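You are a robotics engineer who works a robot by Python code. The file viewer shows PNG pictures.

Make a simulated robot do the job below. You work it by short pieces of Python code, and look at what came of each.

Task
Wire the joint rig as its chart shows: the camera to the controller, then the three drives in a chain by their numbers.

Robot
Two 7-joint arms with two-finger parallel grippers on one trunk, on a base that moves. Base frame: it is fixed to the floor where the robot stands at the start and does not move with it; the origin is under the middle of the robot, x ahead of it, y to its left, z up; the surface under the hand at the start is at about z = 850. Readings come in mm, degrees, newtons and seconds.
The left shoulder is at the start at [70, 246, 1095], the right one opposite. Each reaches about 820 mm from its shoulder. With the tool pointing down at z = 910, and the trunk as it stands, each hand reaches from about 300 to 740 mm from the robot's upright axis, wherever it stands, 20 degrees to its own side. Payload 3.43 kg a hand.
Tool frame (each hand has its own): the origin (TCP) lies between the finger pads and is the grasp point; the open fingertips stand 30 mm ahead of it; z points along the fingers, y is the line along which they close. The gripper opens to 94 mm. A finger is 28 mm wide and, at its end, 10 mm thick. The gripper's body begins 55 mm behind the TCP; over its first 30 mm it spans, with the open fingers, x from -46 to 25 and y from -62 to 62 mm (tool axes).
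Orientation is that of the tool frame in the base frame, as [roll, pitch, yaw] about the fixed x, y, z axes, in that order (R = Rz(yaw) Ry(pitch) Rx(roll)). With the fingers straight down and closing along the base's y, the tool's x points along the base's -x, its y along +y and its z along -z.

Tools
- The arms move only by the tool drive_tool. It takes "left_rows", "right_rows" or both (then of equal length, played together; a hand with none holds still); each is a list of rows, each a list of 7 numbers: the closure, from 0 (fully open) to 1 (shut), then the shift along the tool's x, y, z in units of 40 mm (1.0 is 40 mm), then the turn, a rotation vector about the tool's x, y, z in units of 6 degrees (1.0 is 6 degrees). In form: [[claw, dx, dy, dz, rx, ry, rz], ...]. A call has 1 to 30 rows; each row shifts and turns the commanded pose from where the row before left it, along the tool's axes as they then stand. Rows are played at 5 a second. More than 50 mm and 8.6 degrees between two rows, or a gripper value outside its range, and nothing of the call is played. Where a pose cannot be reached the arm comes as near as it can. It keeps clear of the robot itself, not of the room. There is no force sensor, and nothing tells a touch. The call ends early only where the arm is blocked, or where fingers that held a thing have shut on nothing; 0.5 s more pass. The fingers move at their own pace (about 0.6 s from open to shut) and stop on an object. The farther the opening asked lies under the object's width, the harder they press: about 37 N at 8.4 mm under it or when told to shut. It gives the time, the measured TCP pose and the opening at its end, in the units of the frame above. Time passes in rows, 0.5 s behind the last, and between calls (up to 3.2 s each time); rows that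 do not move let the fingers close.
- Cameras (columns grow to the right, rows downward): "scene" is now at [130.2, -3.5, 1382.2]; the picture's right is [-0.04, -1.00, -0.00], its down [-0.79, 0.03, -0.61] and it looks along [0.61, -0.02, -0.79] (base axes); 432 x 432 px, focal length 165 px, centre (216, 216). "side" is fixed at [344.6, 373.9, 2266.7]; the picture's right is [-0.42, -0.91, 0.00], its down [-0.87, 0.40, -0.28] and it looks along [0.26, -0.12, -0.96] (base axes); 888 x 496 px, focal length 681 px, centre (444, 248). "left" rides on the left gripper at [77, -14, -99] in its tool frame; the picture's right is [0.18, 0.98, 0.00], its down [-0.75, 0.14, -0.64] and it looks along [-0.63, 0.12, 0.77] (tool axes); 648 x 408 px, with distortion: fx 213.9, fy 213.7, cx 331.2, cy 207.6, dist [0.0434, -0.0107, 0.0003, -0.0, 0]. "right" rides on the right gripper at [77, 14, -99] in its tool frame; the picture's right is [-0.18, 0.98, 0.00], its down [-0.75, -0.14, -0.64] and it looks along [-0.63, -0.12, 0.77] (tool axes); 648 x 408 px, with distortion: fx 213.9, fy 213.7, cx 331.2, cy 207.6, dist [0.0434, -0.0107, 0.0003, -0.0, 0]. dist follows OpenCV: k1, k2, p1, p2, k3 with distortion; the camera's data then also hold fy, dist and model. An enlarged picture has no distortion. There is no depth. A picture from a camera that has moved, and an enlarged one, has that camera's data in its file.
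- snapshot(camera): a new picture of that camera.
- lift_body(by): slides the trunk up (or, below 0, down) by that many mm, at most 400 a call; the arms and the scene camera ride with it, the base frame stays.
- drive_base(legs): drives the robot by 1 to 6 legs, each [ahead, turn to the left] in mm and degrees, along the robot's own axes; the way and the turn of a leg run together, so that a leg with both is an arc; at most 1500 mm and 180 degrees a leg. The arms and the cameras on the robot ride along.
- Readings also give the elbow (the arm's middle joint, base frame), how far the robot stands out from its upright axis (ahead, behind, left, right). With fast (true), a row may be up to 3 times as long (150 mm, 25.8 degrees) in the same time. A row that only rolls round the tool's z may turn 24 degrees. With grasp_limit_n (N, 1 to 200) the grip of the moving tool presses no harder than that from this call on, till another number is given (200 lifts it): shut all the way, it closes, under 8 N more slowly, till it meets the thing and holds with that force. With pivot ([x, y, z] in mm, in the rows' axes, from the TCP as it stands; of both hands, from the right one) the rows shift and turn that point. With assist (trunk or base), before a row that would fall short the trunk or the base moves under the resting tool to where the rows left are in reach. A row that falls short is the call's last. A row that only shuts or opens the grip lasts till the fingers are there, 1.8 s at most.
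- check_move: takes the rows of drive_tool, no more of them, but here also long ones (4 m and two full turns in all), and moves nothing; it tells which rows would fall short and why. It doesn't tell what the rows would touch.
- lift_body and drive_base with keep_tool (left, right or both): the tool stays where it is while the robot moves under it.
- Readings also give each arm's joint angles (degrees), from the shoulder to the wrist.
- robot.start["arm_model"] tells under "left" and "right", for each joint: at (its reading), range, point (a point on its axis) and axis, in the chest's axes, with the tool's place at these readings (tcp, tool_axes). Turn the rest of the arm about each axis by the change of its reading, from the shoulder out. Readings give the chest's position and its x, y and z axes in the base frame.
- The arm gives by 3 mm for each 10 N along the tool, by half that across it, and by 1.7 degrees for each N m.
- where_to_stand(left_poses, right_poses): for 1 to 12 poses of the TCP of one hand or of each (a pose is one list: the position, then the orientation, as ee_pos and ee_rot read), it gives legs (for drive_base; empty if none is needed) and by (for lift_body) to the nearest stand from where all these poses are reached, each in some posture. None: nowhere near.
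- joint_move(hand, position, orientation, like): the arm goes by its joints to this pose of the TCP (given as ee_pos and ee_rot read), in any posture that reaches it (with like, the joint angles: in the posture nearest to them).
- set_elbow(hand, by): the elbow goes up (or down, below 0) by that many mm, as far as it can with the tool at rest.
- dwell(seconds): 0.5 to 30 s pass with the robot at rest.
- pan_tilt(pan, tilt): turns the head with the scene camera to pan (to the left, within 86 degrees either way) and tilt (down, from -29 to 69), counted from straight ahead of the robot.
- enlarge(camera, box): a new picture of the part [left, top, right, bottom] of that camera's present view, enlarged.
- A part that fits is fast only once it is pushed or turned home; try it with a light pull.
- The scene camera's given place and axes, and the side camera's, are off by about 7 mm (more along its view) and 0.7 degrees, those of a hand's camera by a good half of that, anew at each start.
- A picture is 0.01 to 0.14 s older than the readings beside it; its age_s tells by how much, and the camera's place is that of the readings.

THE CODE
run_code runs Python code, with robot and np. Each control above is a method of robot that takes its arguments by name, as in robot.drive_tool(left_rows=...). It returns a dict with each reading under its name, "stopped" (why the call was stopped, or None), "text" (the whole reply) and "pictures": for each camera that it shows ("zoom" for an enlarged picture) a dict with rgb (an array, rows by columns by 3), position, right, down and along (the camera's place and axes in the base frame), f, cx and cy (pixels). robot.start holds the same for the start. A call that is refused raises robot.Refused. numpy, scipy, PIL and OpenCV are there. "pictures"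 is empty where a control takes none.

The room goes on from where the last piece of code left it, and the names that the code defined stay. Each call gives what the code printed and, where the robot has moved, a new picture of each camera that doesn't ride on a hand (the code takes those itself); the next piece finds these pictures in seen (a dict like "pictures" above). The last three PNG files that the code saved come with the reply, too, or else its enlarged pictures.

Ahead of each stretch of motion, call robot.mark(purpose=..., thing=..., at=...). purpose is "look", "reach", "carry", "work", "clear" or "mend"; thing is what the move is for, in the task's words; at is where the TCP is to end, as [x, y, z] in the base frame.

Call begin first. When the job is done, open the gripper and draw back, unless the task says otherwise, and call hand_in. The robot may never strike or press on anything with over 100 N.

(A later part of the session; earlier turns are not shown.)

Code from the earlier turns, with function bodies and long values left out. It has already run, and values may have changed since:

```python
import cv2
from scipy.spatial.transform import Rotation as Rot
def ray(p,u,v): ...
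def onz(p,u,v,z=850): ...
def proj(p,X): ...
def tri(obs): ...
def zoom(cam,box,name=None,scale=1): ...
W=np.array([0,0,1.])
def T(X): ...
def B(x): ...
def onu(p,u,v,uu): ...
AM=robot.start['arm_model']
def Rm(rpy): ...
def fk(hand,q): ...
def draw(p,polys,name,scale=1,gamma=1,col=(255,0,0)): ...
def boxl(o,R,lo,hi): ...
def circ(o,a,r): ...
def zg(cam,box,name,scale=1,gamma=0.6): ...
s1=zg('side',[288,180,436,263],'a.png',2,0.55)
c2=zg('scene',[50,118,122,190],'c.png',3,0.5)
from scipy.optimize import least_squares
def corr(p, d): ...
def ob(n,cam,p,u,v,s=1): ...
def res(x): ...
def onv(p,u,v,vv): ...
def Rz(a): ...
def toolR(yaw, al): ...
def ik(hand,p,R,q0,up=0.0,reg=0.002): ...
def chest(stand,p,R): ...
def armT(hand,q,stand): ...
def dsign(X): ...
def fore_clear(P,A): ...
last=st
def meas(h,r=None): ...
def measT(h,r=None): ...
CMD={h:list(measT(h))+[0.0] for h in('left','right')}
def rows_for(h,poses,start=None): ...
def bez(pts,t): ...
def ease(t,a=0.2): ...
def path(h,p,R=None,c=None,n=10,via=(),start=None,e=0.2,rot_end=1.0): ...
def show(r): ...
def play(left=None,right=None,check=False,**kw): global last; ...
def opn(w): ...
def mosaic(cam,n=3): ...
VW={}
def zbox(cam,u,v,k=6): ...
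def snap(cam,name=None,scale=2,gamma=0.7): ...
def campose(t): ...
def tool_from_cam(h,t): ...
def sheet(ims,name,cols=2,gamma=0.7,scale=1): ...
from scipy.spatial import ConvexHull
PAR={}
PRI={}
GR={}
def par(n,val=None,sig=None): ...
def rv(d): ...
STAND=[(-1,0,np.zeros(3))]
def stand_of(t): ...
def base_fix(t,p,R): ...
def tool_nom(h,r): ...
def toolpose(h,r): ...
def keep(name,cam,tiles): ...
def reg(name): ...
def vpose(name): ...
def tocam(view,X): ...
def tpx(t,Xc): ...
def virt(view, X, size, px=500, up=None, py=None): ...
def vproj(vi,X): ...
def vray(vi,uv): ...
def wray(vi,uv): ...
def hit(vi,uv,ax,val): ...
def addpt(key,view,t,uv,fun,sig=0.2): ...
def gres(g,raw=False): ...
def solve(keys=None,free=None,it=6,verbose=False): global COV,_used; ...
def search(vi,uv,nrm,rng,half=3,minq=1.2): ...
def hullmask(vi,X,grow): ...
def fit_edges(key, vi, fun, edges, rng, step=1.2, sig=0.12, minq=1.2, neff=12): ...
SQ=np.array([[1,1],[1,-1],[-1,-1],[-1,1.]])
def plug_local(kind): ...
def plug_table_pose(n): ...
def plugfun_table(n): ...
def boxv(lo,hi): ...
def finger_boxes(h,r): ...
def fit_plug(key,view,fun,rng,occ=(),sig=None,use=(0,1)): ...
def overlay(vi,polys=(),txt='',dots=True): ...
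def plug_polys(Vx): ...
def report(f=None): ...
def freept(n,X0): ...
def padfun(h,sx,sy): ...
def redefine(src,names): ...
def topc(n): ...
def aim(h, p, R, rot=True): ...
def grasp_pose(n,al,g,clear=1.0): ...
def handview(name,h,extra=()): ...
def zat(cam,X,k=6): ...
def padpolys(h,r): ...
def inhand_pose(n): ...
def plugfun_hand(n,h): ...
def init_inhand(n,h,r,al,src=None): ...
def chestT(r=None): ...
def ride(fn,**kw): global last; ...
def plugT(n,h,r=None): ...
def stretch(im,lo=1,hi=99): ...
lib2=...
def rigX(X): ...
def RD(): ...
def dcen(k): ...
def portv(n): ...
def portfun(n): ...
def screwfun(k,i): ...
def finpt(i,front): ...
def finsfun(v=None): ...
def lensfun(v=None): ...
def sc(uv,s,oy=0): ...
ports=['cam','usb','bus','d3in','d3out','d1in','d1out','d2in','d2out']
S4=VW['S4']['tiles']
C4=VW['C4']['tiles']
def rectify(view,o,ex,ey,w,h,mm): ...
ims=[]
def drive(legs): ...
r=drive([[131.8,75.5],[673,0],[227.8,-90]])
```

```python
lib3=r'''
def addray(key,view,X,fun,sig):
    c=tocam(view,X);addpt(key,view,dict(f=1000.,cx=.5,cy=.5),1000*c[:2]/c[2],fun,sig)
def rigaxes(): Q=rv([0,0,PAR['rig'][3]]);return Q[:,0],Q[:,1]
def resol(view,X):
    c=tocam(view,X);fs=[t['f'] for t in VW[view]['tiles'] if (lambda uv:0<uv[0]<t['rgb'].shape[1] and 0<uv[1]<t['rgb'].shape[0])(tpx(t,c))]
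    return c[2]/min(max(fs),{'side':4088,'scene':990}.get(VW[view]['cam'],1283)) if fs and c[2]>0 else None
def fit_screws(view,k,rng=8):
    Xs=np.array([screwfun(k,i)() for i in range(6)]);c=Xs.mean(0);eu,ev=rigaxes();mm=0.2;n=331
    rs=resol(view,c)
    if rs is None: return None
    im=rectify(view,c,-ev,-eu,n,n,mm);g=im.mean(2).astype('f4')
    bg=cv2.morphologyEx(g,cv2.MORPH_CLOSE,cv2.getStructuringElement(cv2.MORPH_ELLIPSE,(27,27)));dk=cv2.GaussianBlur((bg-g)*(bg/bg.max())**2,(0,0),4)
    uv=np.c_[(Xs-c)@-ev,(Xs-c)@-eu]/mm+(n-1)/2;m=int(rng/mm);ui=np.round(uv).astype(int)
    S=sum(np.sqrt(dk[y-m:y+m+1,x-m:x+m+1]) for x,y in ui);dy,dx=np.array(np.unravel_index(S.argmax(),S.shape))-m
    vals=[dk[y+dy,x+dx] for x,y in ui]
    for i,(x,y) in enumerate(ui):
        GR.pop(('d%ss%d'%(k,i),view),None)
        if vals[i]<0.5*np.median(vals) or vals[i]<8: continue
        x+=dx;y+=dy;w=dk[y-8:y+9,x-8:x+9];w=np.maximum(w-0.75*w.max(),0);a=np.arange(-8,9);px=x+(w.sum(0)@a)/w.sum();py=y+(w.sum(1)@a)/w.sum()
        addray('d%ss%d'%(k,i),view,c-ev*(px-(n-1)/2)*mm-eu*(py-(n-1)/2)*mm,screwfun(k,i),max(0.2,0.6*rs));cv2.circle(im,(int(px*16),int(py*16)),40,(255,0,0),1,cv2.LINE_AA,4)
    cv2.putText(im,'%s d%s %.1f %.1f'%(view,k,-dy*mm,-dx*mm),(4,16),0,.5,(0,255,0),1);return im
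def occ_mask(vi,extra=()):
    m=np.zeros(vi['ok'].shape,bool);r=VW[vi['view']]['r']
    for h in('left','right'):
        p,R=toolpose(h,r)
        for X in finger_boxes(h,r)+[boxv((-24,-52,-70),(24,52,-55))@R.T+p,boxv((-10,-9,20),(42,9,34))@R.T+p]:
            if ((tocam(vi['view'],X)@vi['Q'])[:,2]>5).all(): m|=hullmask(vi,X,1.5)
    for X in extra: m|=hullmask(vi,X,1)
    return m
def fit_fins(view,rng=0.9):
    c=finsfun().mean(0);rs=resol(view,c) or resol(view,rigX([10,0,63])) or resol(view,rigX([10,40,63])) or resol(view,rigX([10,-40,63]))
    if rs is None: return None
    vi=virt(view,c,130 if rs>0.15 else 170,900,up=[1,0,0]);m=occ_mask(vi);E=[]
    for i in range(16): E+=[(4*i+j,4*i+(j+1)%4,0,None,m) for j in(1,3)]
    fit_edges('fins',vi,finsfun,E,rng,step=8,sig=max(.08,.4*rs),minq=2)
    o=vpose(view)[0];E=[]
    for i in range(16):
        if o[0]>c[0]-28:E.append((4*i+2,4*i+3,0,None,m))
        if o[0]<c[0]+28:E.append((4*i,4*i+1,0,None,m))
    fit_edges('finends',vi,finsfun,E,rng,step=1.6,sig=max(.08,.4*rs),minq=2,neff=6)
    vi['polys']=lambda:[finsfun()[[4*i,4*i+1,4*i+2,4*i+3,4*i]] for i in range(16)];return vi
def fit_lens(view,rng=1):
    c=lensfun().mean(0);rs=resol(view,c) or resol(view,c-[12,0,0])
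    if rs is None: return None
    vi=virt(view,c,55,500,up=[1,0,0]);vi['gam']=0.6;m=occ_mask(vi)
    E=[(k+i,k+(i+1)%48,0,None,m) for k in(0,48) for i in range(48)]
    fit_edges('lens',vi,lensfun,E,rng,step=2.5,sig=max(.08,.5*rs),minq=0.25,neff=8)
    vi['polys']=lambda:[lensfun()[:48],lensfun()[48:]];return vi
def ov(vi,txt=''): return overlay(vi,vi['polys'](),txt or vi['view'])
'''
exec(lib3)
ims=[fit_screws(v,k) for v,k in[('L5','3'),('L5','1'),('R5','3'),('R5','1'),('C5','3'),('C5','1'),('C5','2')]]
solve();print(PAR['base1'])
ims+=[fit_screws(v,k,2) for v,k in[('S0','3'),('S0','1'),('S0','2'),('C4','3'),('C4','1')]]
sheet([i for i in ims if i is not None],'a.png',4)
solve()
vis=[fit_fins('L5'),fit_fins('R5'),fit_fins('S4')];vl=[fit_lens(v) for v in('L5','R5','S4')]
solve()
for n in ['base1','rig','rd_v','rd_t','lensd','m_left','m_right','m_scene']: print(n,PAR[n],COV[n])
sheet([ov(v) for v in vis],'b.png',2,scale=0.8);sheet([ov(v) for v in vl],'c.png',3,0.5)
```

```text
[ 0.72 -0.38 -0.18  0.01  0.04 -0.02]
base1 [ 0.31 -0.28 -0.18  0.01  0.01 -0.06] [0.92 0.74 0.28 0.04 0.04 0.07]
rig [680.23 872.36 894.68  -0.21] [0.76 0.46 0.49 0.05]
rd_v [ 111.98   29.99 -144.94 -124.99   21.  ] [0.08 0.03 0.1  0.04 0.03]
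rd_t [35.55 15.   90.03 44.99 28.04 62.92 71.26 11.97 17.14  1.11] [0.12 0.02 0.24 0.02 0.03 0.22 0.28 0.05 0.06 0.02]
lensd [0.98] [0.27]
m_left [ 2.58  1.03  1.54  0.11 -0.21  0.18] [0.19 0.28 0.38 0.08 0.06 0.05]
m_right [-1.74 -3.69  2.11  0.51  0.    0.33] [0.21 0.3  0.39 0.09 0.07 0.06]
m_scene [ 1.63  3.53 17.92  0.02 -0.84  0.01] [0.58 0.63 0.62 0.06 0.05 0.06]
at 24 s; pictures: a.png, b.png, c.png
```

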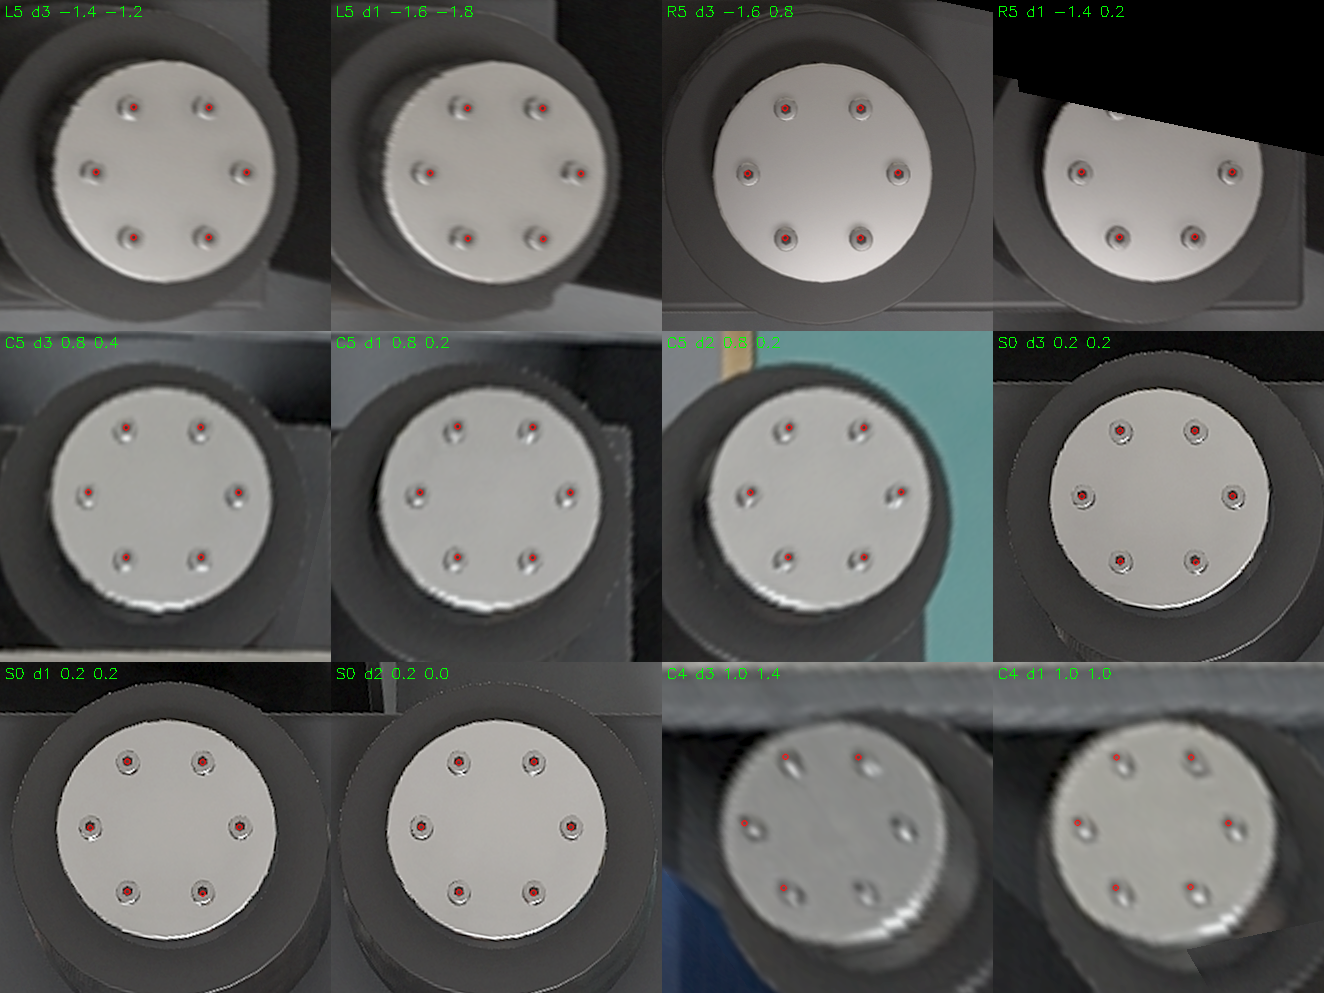

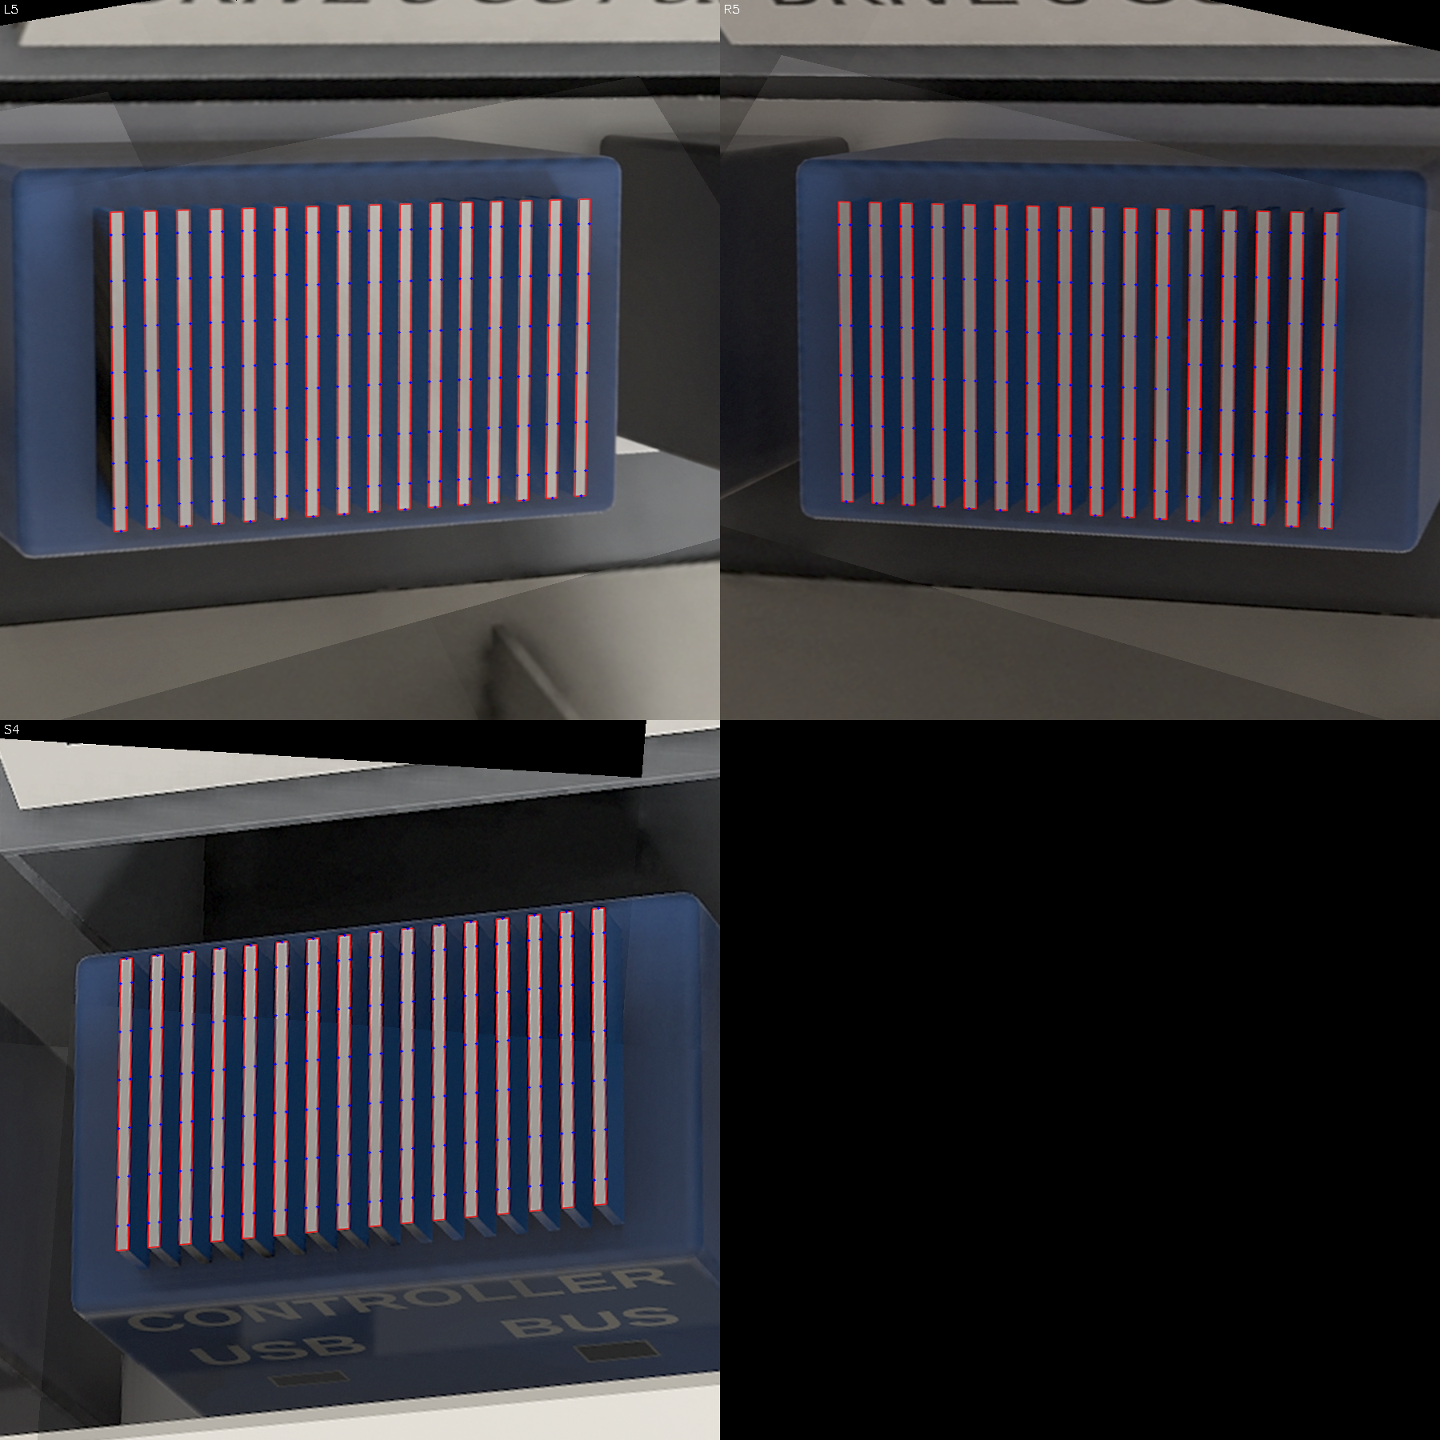

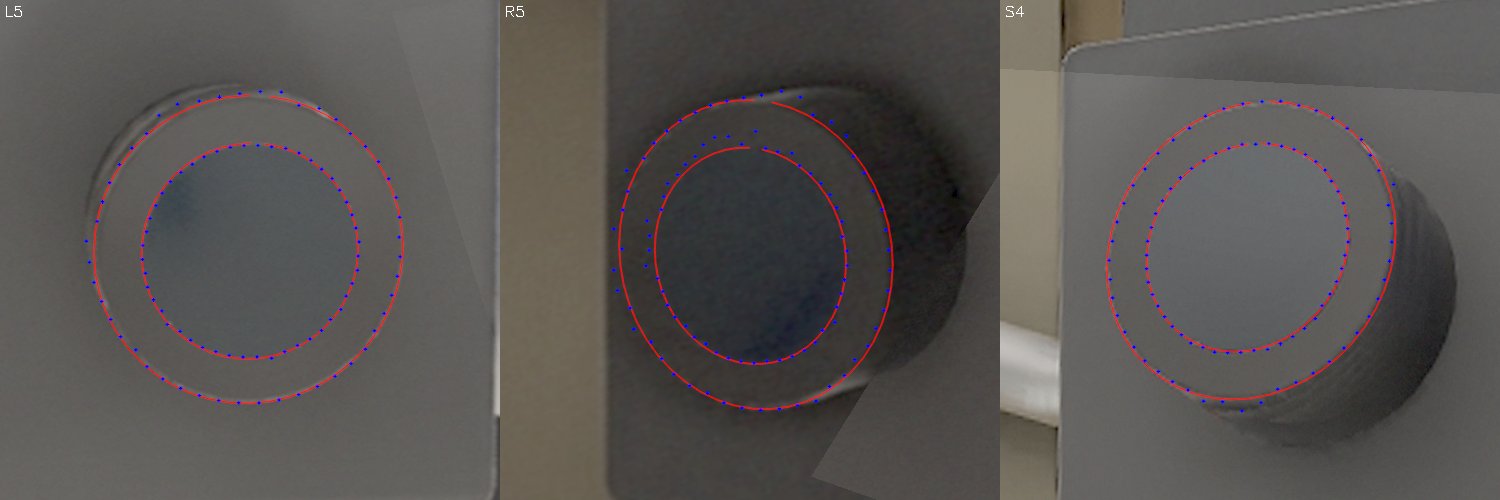

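```python
lib4=r'''
def fit_port(view,n,rng=2.0,add=True):
    P=portfun(n)();c=P.mean(0);eu,ev=rigaxes();mm=0.1;w,h=261,221;rs=resol(view,c)
    if rs is None: return None
    im=rectify(view,c,-ev,[0,0,-1],w,h,mm);g=im.mean(2).astype('f4');s=PAR['port_'+('w' if n in('cam','usb') else 'y')]
    g=cv2.GaussianBlur(g,(0,0),2)-cv2.GaussianBlur(g,(0,0),12);m=int(rng/mm)
    t=np.zeros((h-2*m,w-2*m),'f4');cx,cy=(t.shape[1]-1)/2,(t.shape[0]-1)/2
    cv2.rectangle(t,(int(round(cx-s[0]/mm)),int(round(cy-s[1]/mm))),(int(round(cx+s[0]/mm)),int(round(cy+s[1]/mm))),1,3)
    S=cv2.matchTemplate(g,t,cv2.TM_CCORR);dy,dx=np.array(np.unravel_index(S.argmax(),S.shape))-m
    if add: addray(n,view,c-ev*dx*mm-W*dy*mm,lambda v:portfun(n)().mean(0),max(.12,.3*rs))
    im=stretch(im,1,99.5);cv2.rectangle(im,(int(round(cx+m+dx-s[0]/mm)),int(round(cy+m+dy-s[1]/mm))),(int(round(cx+m+dx+s[0]/mm)),int(round(cy+m+dy+s[1]/mm))),(255,0,0),1)
    cv2.putText(im,'%s %s %.1f %.1f'%(view,n,-dx*mm,-dy*mm),(4,16),0,.5,(0,255,0),1);return im
BR=3.0
def devfun(k):
    def f(v=None):
        a,b=RD();d=par('rd_b',[35,32,60,45,50,60],[1,2,2,2,3,3])
        vc,hw,top={'cam':(a[0],d[1],d[4]),'ctl':(0,d[2],d[4])}.get(k) or (dcen(k),d[3],d[5])
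        return rigX(boxv((b[0]-d[0]+BR,vc-hw+BR,-36),(b[0]+d[0]-BR,vc+hw-BR,top-BR)))
    return f
def fit_dev(view,k,rng=1.2,size=150):
    fun=devfun(k);Vx=fun();c=Vx[[1,3]].mean(0)+[15,0,0];rs=resol(view,c) or resol(view,c-[18,0,0])
    if rs is None: return None
    vi=virt(view,c,size,800,up=[1,0,0]);vi['gam']=0.6;m=occ_mask(vi);uv=vproj(vi,Vx);hv=ConvexHull(uv).vertices
    E=[(a,b,BR,uv.mean(0),m) for a,b in zip(hv,np.roll(hv,-1)) if a%2 and b%2]
    fit_edges('dev'+k,vi,fun,E,rng,step=5,sig=max(.12,.6*rs),minq=0.5,neff=4)
    vi['polys']=lambda:[fun()[[1,3,7,5,1]]];return vi
'''
exec(lib4)
for k,g in GR.items():
    if k[0][0]=='d' and k[0][2]=='s' and k[1] in('C0','C4'): g['sig'][:]=1.5
ims=[fit_port(v,n) for v,n in[('C0','d1in'),('C0','d2in'),('C4','d1in'),('C4','d2in'),('C4','d2out'),('C5','d1in'),('C5','d1out'),('C5','d2in'),('C5','d2out'),('L0','d2out'),('S4','d3in'),('S4','d3out'),('S4','d1in'),('S4','d1out'),('S4','d2in'),('S4','d2out'),('S4','cam')]]
sheet(ims,'a.png',6,1)
for rng in(2,1):
    vis=[fit_dev(v,k,rng) for v,k in[('L5','cam'),('L5','ctl'),('R5','ctl'),('R5','3'),('S4','cam'),('S4','ctl'),('S0','2'),('R5','cam'),('L5','3')]];solve()
sheet([ov(v) for v in vis],'b.png',3,0.5,0.6)
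for n in ['base1','rig','rd_v','rd_t','rd_b','port_y']: print(n,PAR[n],COV[n])
sg={v+n:virt(v,x,60,400,up=[1,0,0]) for v in('L5','R5','C5') for n,x in(('TR',[604,711,1114]),('TL',[605,1131,1114]))}
sheet([overlay(v,[[604,711,1114],[605,1131,1114]],k) for k,v in sg.items()],'c.png',2)
```

```text
base1 [ 0.11 -0.12 -0.16  0.01 -0.01 -0.06] [0.91 0.71 0.27 0.04 0.04 0.06]
rig [680.23 872.49 894.8   -0.21] [0.75 0.44 0.45 0.05]
rd_v [ 111.99   29.99 -144.94 -124.98   20.99] [0.08 0.03 0.09 0.04 0.02]
rd_t [35.49 15.   90.3  44.99 28.03 63.05 71.36 11.97 17.14  1.11] [0.1  0.02 0.19 0.02 0.03 0.18 0.26 0.05 0.06 0.02]
rd_b [35.07 31.79 60.05 45.89 51.09 60.66] [0.12 0.16 0.2  0.1  0.44 0.42]
port_y [6.92 5.01] [0.05 0.14]
at 24 s; pictures: a.png, b.png, c.png
```

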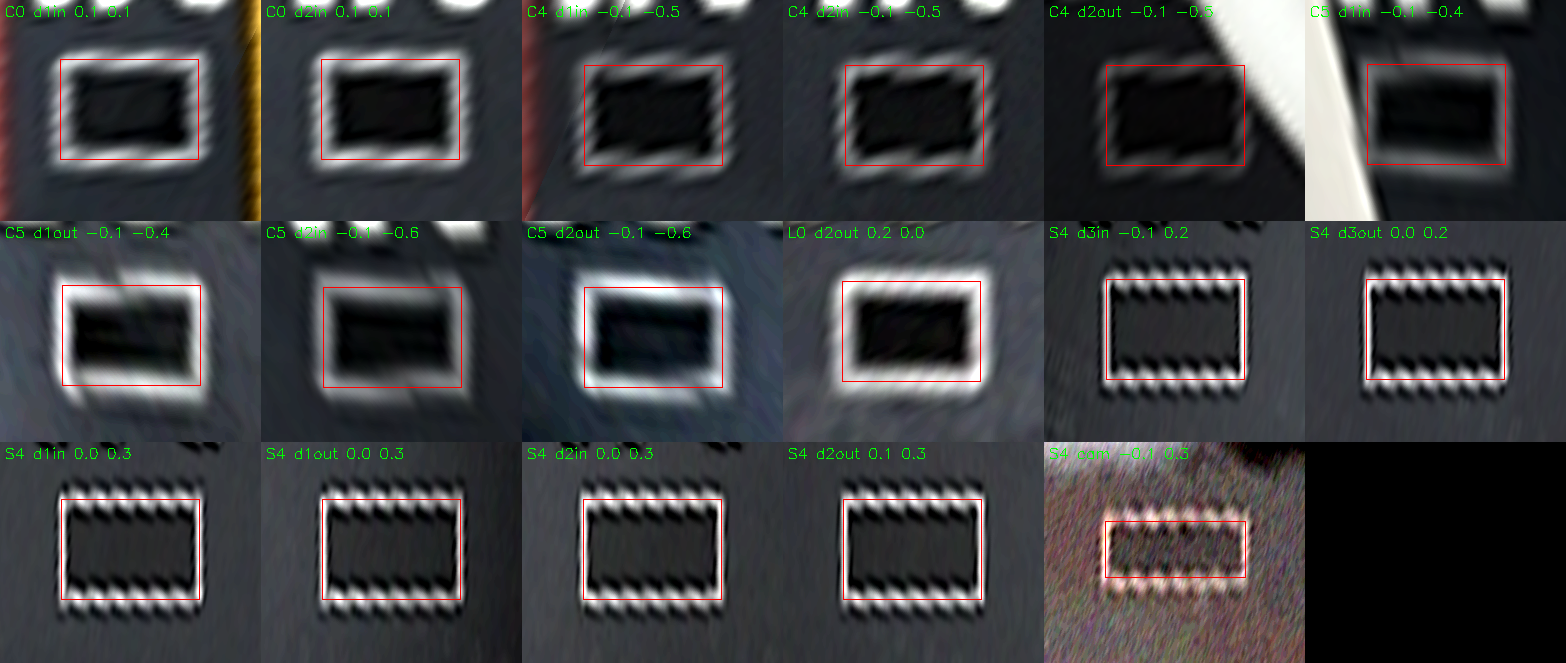

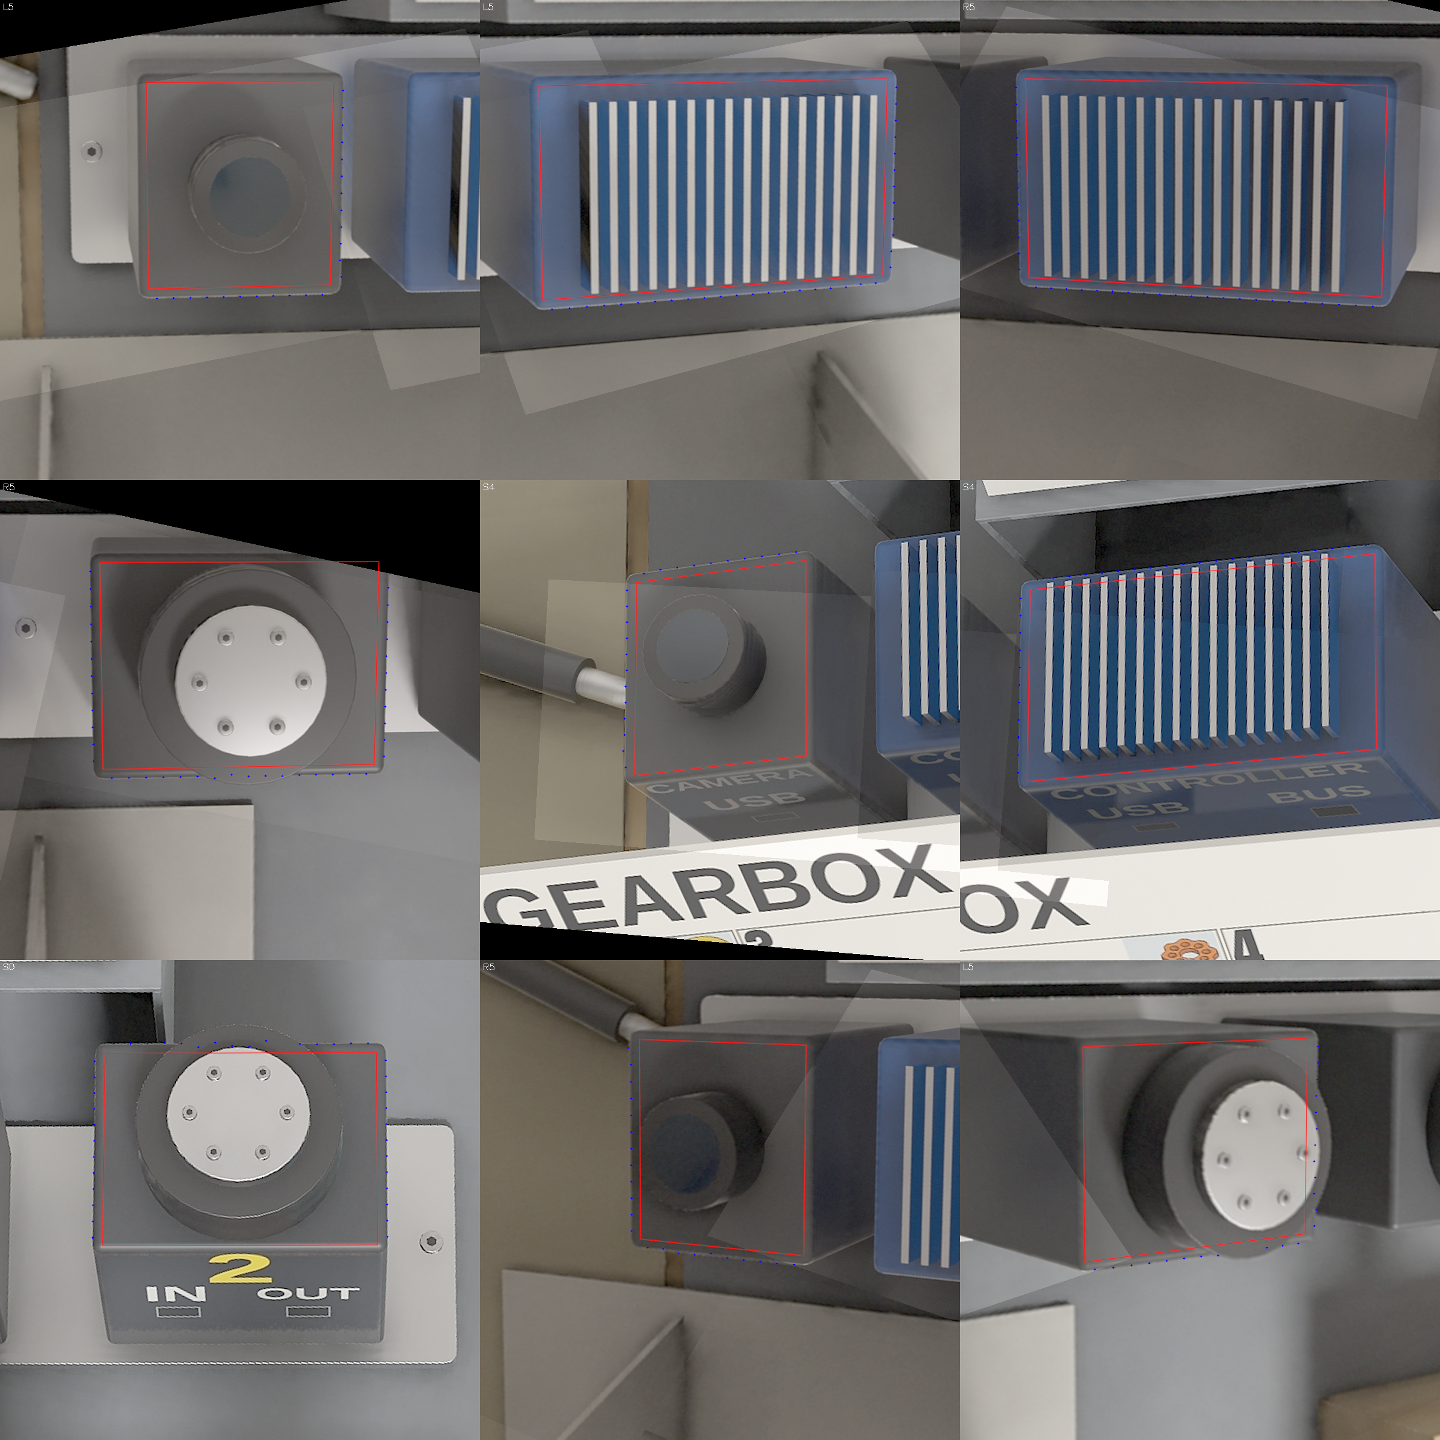

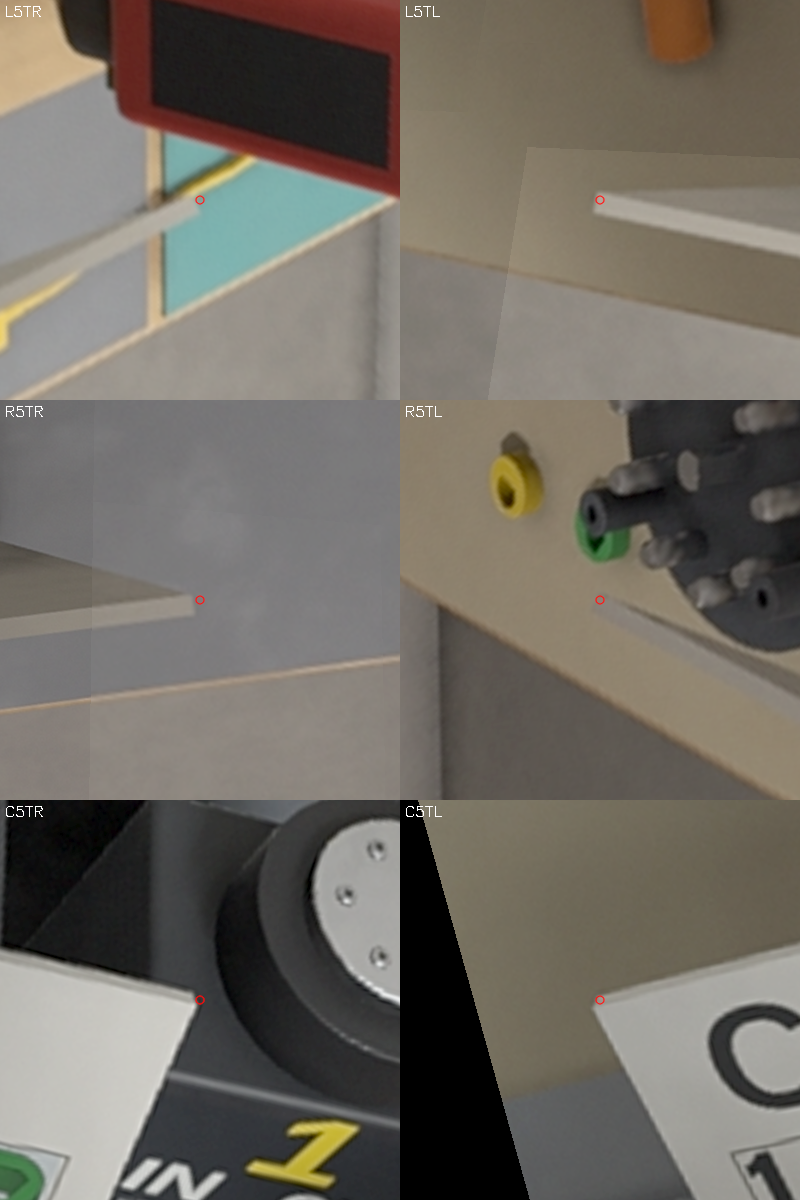

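```python
def tool_for(n,X,yaw=0,pitch=0):
    # tool pose that puts plug n's origin at rig coordinates X, pointing into the rig
    q,Q=inhand_pose(n);R=rv([0,0,PAR['rig'][3]+yaw])@rv([0,pitch,0])@Q.T;return rigX(X)-R@q,R
def armnow(h,r=None):
    r=r or last;p,R=chestT(r);P,A,t,Rt,_=fk(h,r[h+'_joint angles']);P=P@R.T+p;A=A@R.T
    pt,Rt=toolpose(h,r);P=P+(pt-190*Rt[:,2]-P[5]);return P,A
def dsign(X):
    a=np.array([456.5,853.]);b=np.array([606.,1113.5]);x=np.array([X[0],X[2]]);t=np.clip((x-a)@(b-a)/((b-a)@(b-a)),0,1)
    d=np.linalg.norm(x-a-t*(b-a));dv=max(711-X[1],X[1]-1132,0);return np.hypot(d,dv)
def standnow():
    p,R=chestT();return (p[0],p[1],np.degrees(np.arctan2(R[1,0],R[0,0])),p[2])
for h,n,X in(('left','wL',[-13,112,0]),('right','wR',[-13,30,0])):
    p,R=tool_for(n,X)
    for q2 in(-20,-10,0,10,20,30):
        lo,hi=np.array(AM[h]['range']).T;pc,Rc=chest(standnow(),p,R)
        f=lambda q:np.r_[fk(h,q)[2]-pc,200*Rot.from_matrix(fk(h,q)[3]@Rc.T).as_rotvec(),q[1]-q2]
        q=least_squares(f,[125,q2,40,100,0,-50,-110]).x;P,A=armT(h,q,standnow());print(h,q.round(),P[3].round(),np.round(fore_clear(P,A)[:2]))
PL=path('left',*tool_for('wL',[40,120,180]),None,9,via=[tool_for('wL',[48,135,260])[0]])
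PR=path('right',*tool_for('wR',[40,-85,205]),None,9,via=[tool_for('wR',[48,-88,275])[0]])
r=play(PL,PR,check=True)
if 'every row' in r['text']:
    r=play(PL,PR)
    for h in CMD: print(h,fore_clear(*armnow(h)))
    handview('L6','left');handview('R6','right')
    pl=snap('left','a.png');pr=snap('right','b.png')
```

```text
left [ 132.  -20.   14.  105.   18.  -33. -155.] [ 513. 1043. 1407.] [54. 58.]
left [ 128.  -10.   20.  105.   -7.  -34. -136.] [ 532. 1088. 1404.] [55. 58.]
left [ 124.    0.   27.  105.  -29.  -39. -118.] [ 549. 1135. 1390.] [56. 58.]
left [ 118.   10.   35.  105.  -45.  -48. -104.] [ 560. 1181. 1364.] [56. 58.]
left [110.  20.  45. 105. -56. -60. -94.] [ 566. 1227. 1323.] [55. 58.]
left [ 95.  30.  63. 105. -65. -78. -85.] [ 561. 1269. 1257.] [51. 58.]
right [ 125.  -20.   25.   93.    1.  -43. -130.] [ 522.  766. 1381.] [59. 65.]
right [ 119.  -10.   33.   93.  -21.  -47. -114.] [ 545.  721. 1366.] [60. 65.]
right [ 111.    0.   43.   93.  -39.  -56. -100.] [ 563.  675. 1335.] [61. 65.]
right [100.  10.  57.  93. -54. -71. -88.] [ 573.  629. 1282.] [60. 65.]
right [  70.   19.   90.   93.  -70. -104.  -74.] [ 551.  590. 1153.] [20. 65.]
right [  70.   19.   90.   93.  -70. -104.  -74.] [ 550.  587. 1154.] [20. 63.]
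left_rows 9 max mm 24.333934432756806 max deg 0.20494396069695
right_rows 9 max mm 20.57595877458364 max deg 0.1311271596987282
every row is in reach
t 26.9 stopped None chest [ 219.84  907.02 1248.9 ] base [440.6, 825.3, -15.3]
  left [ 698.61  991.57 1104.8 ] err [-2.41 -0.58  1.31] rot [-0.15  0.06 -0.24] w 14.5 q [122.  28.  59.  99. -32. -90. -95.] elb [ 531. 1259. 1381.]
  right [ 702.51  787.96 1128.8 ] err [0.86 0.68 0.15] rot [-0.29 -0.04 -0.06] w 14.6 q [ 152.   -7.   16.   97.   20.  -71. -143.] elb [ 443.  699. 1490.]
left (np.float64(211.3475281146091), np.float64(211.05287077722048), array([-0.48,  0.83,  0.29]))
right (np.float64(238.74653522668382), np.float64(235.6504805504199), array([-0.77, -0.25,  0.58]))
at 27 s; pictures: scene, side, a.png, b.png
```

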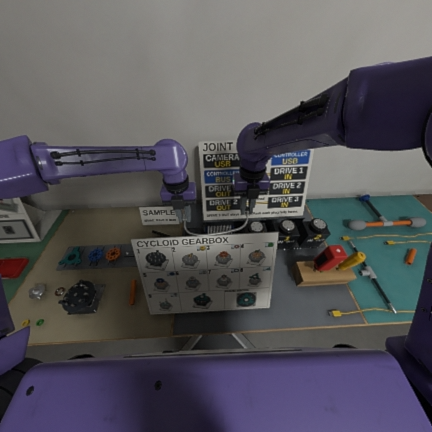

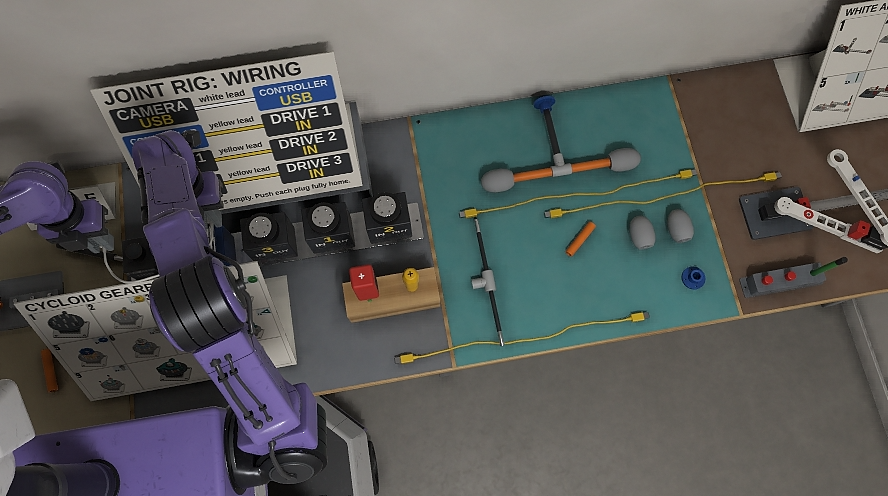

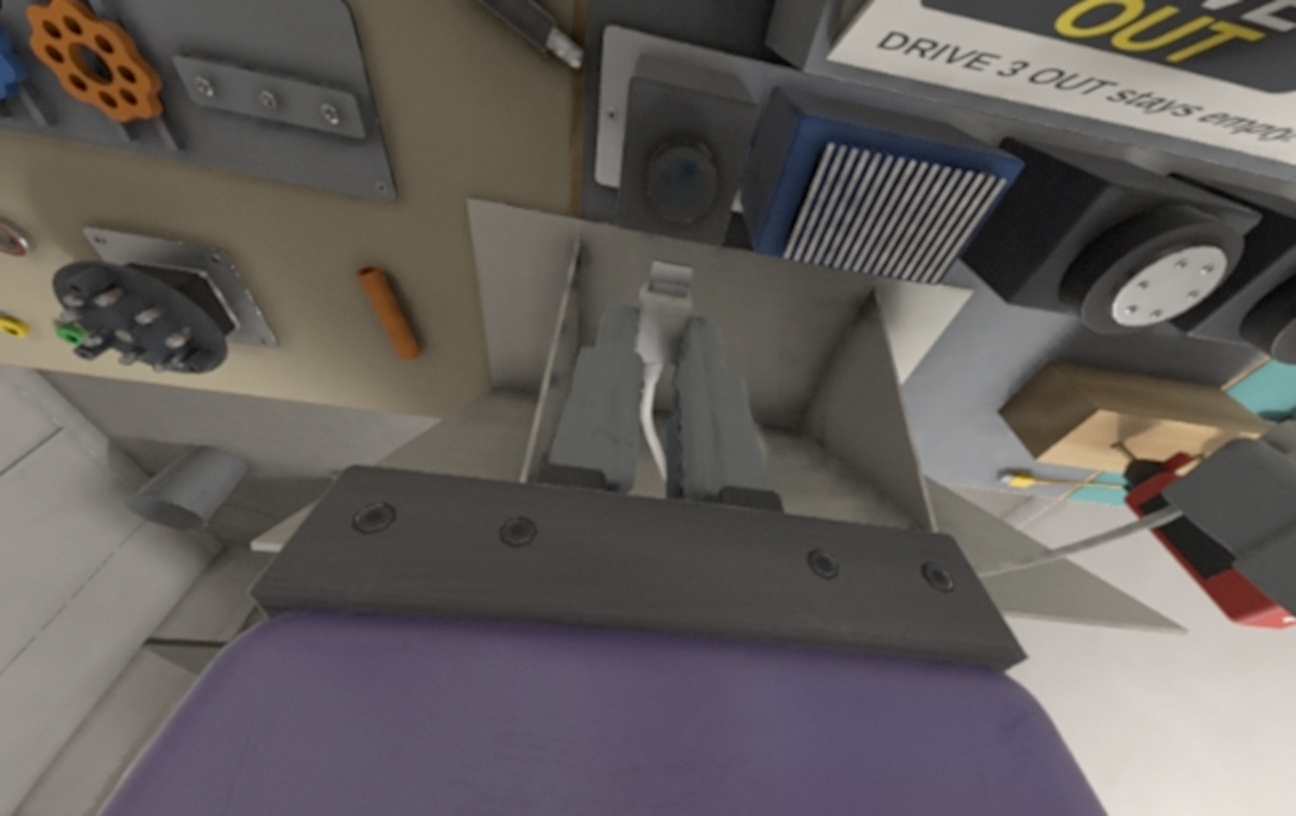

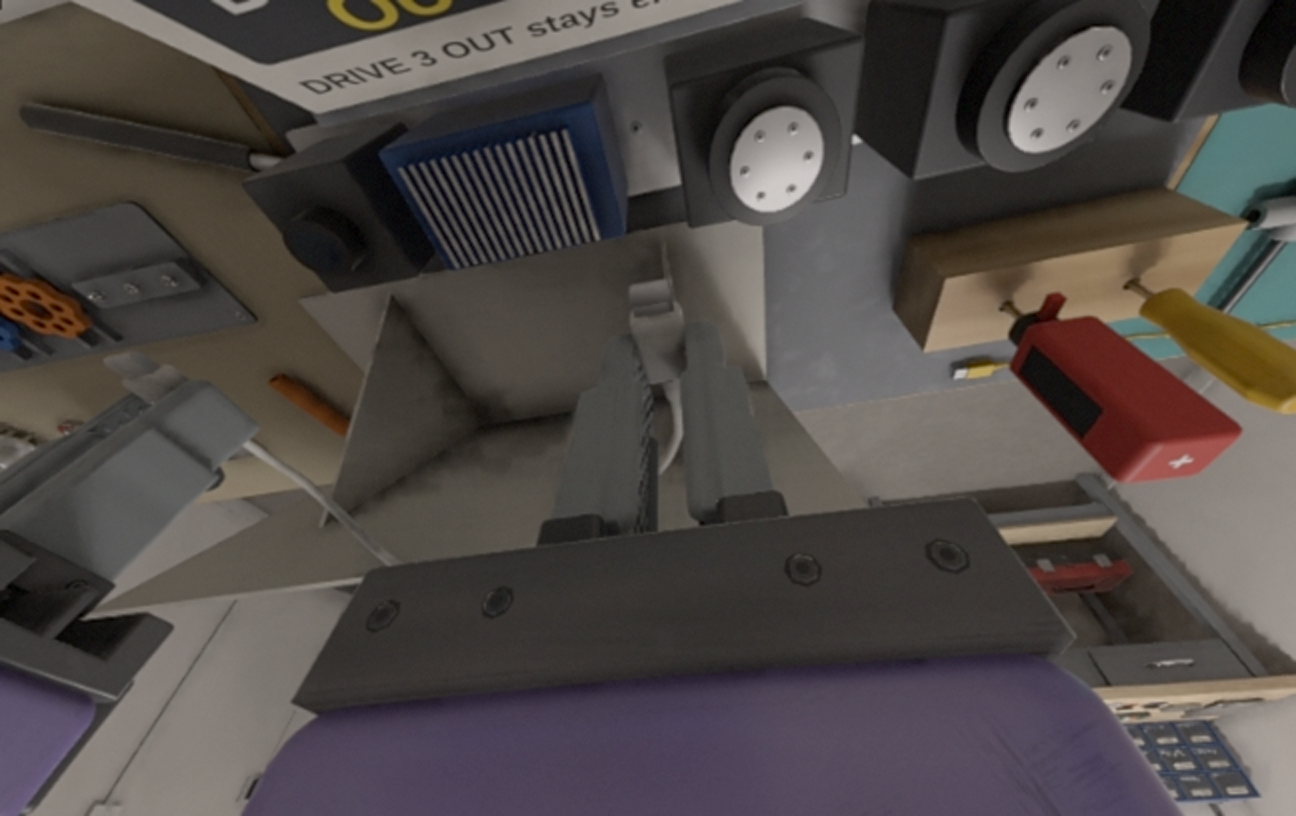

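```python
for k in[('wL','L3'),('wR','R3')]: GR.pop(k,None)
for h,n,v2 in(('left','wL','L2'),('right','wR','R2')):
    y=PAR['ih_'+n][1];init_inhand(n,h,VW[v2]['r'],6);PAR['ih_'+n][1]=y;print(PAR['ih_'+n])
VW['R6']['tiles']+=zat('right',[plugT('wL','left')[0]-[10,0,0],rigX([35,0,63]),rigX([35,-145,90])])+[zbox('right',332,175)]
VW['L6']['tiles']+=zat('left',[rigX([35,112,70]),rigX([35,0,63]),plugT('wR','right')[0]])+[zbox('left',328,168)]
keep('S6','side',zat('side',[plugT('wL','left')[0]],12))
ims=[fit_screws(v,k,3) for v,k in[('L6','3'),('R6','3'),('R6','1')]]
solve(it=3)
for rng in(1,.6):
    vis=[fit_fins('L6',rng),fit_fins('R6',rng),fit_lens('L6',rng),fit_dev('L6','cam',rng)];solve(it=3)
sheet([cv2.resize(ov(v),(600,600)) for v in vis]+[cv2.resize(i,(600,600)) for i in ims[:2]],'a.png',3,.6)
ims=[]
for h,n,v in(('left','wL','R6'),('left','wL','S6'),('left','wL','L6'),('right','wR','L6'),('right','wR','R6')):
    vi=virt(v,plugT(n,h)[0]-[10,0,0],60,600,up=[0,0,1] if v[0].lower()!=h[0] else None);ims.append(overlay(vi,plug_polys(plugfun_hand(n,h)(v))+padpolys(h,last)))
    if len(ims)==1: raw=vi['rgb']
sheet(ims+[raw],'b.png',3,.6)
def offs():
    for h in CMD:
        p,R=toolpose(h,last);print(h,'true',p,'true-cmd',p-CMD[h][0],np.degrees(Rot.from_matrix(R@CMD[h][1].T).as_rotvec()),'e',PAR['e_%s_%s'%(h,last['time'])])
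offs()
```

```text
[21.94 -0.24 27.02  0.    6.    0.  ]
[21.51 -0.08 26.39  0.    6.    0.  ]
left true [ 699.    991.19 1105.38] true-cmd [-2.02 -0.95  1.89] [-0.08  0.1  -0.19] e [ 0.27  0.43  0.58  0.08 -0.01  0.06]
right true [ 700.81  787.81 1129.22] true-cmd [-0.84  0.53  0.57] [-0.23 -0.16 -0.2 ] e [-0.45 -0.3  -0.41  0.05 -0.06 -0.04]
at 27 s; pictures: a.png, b.png
```

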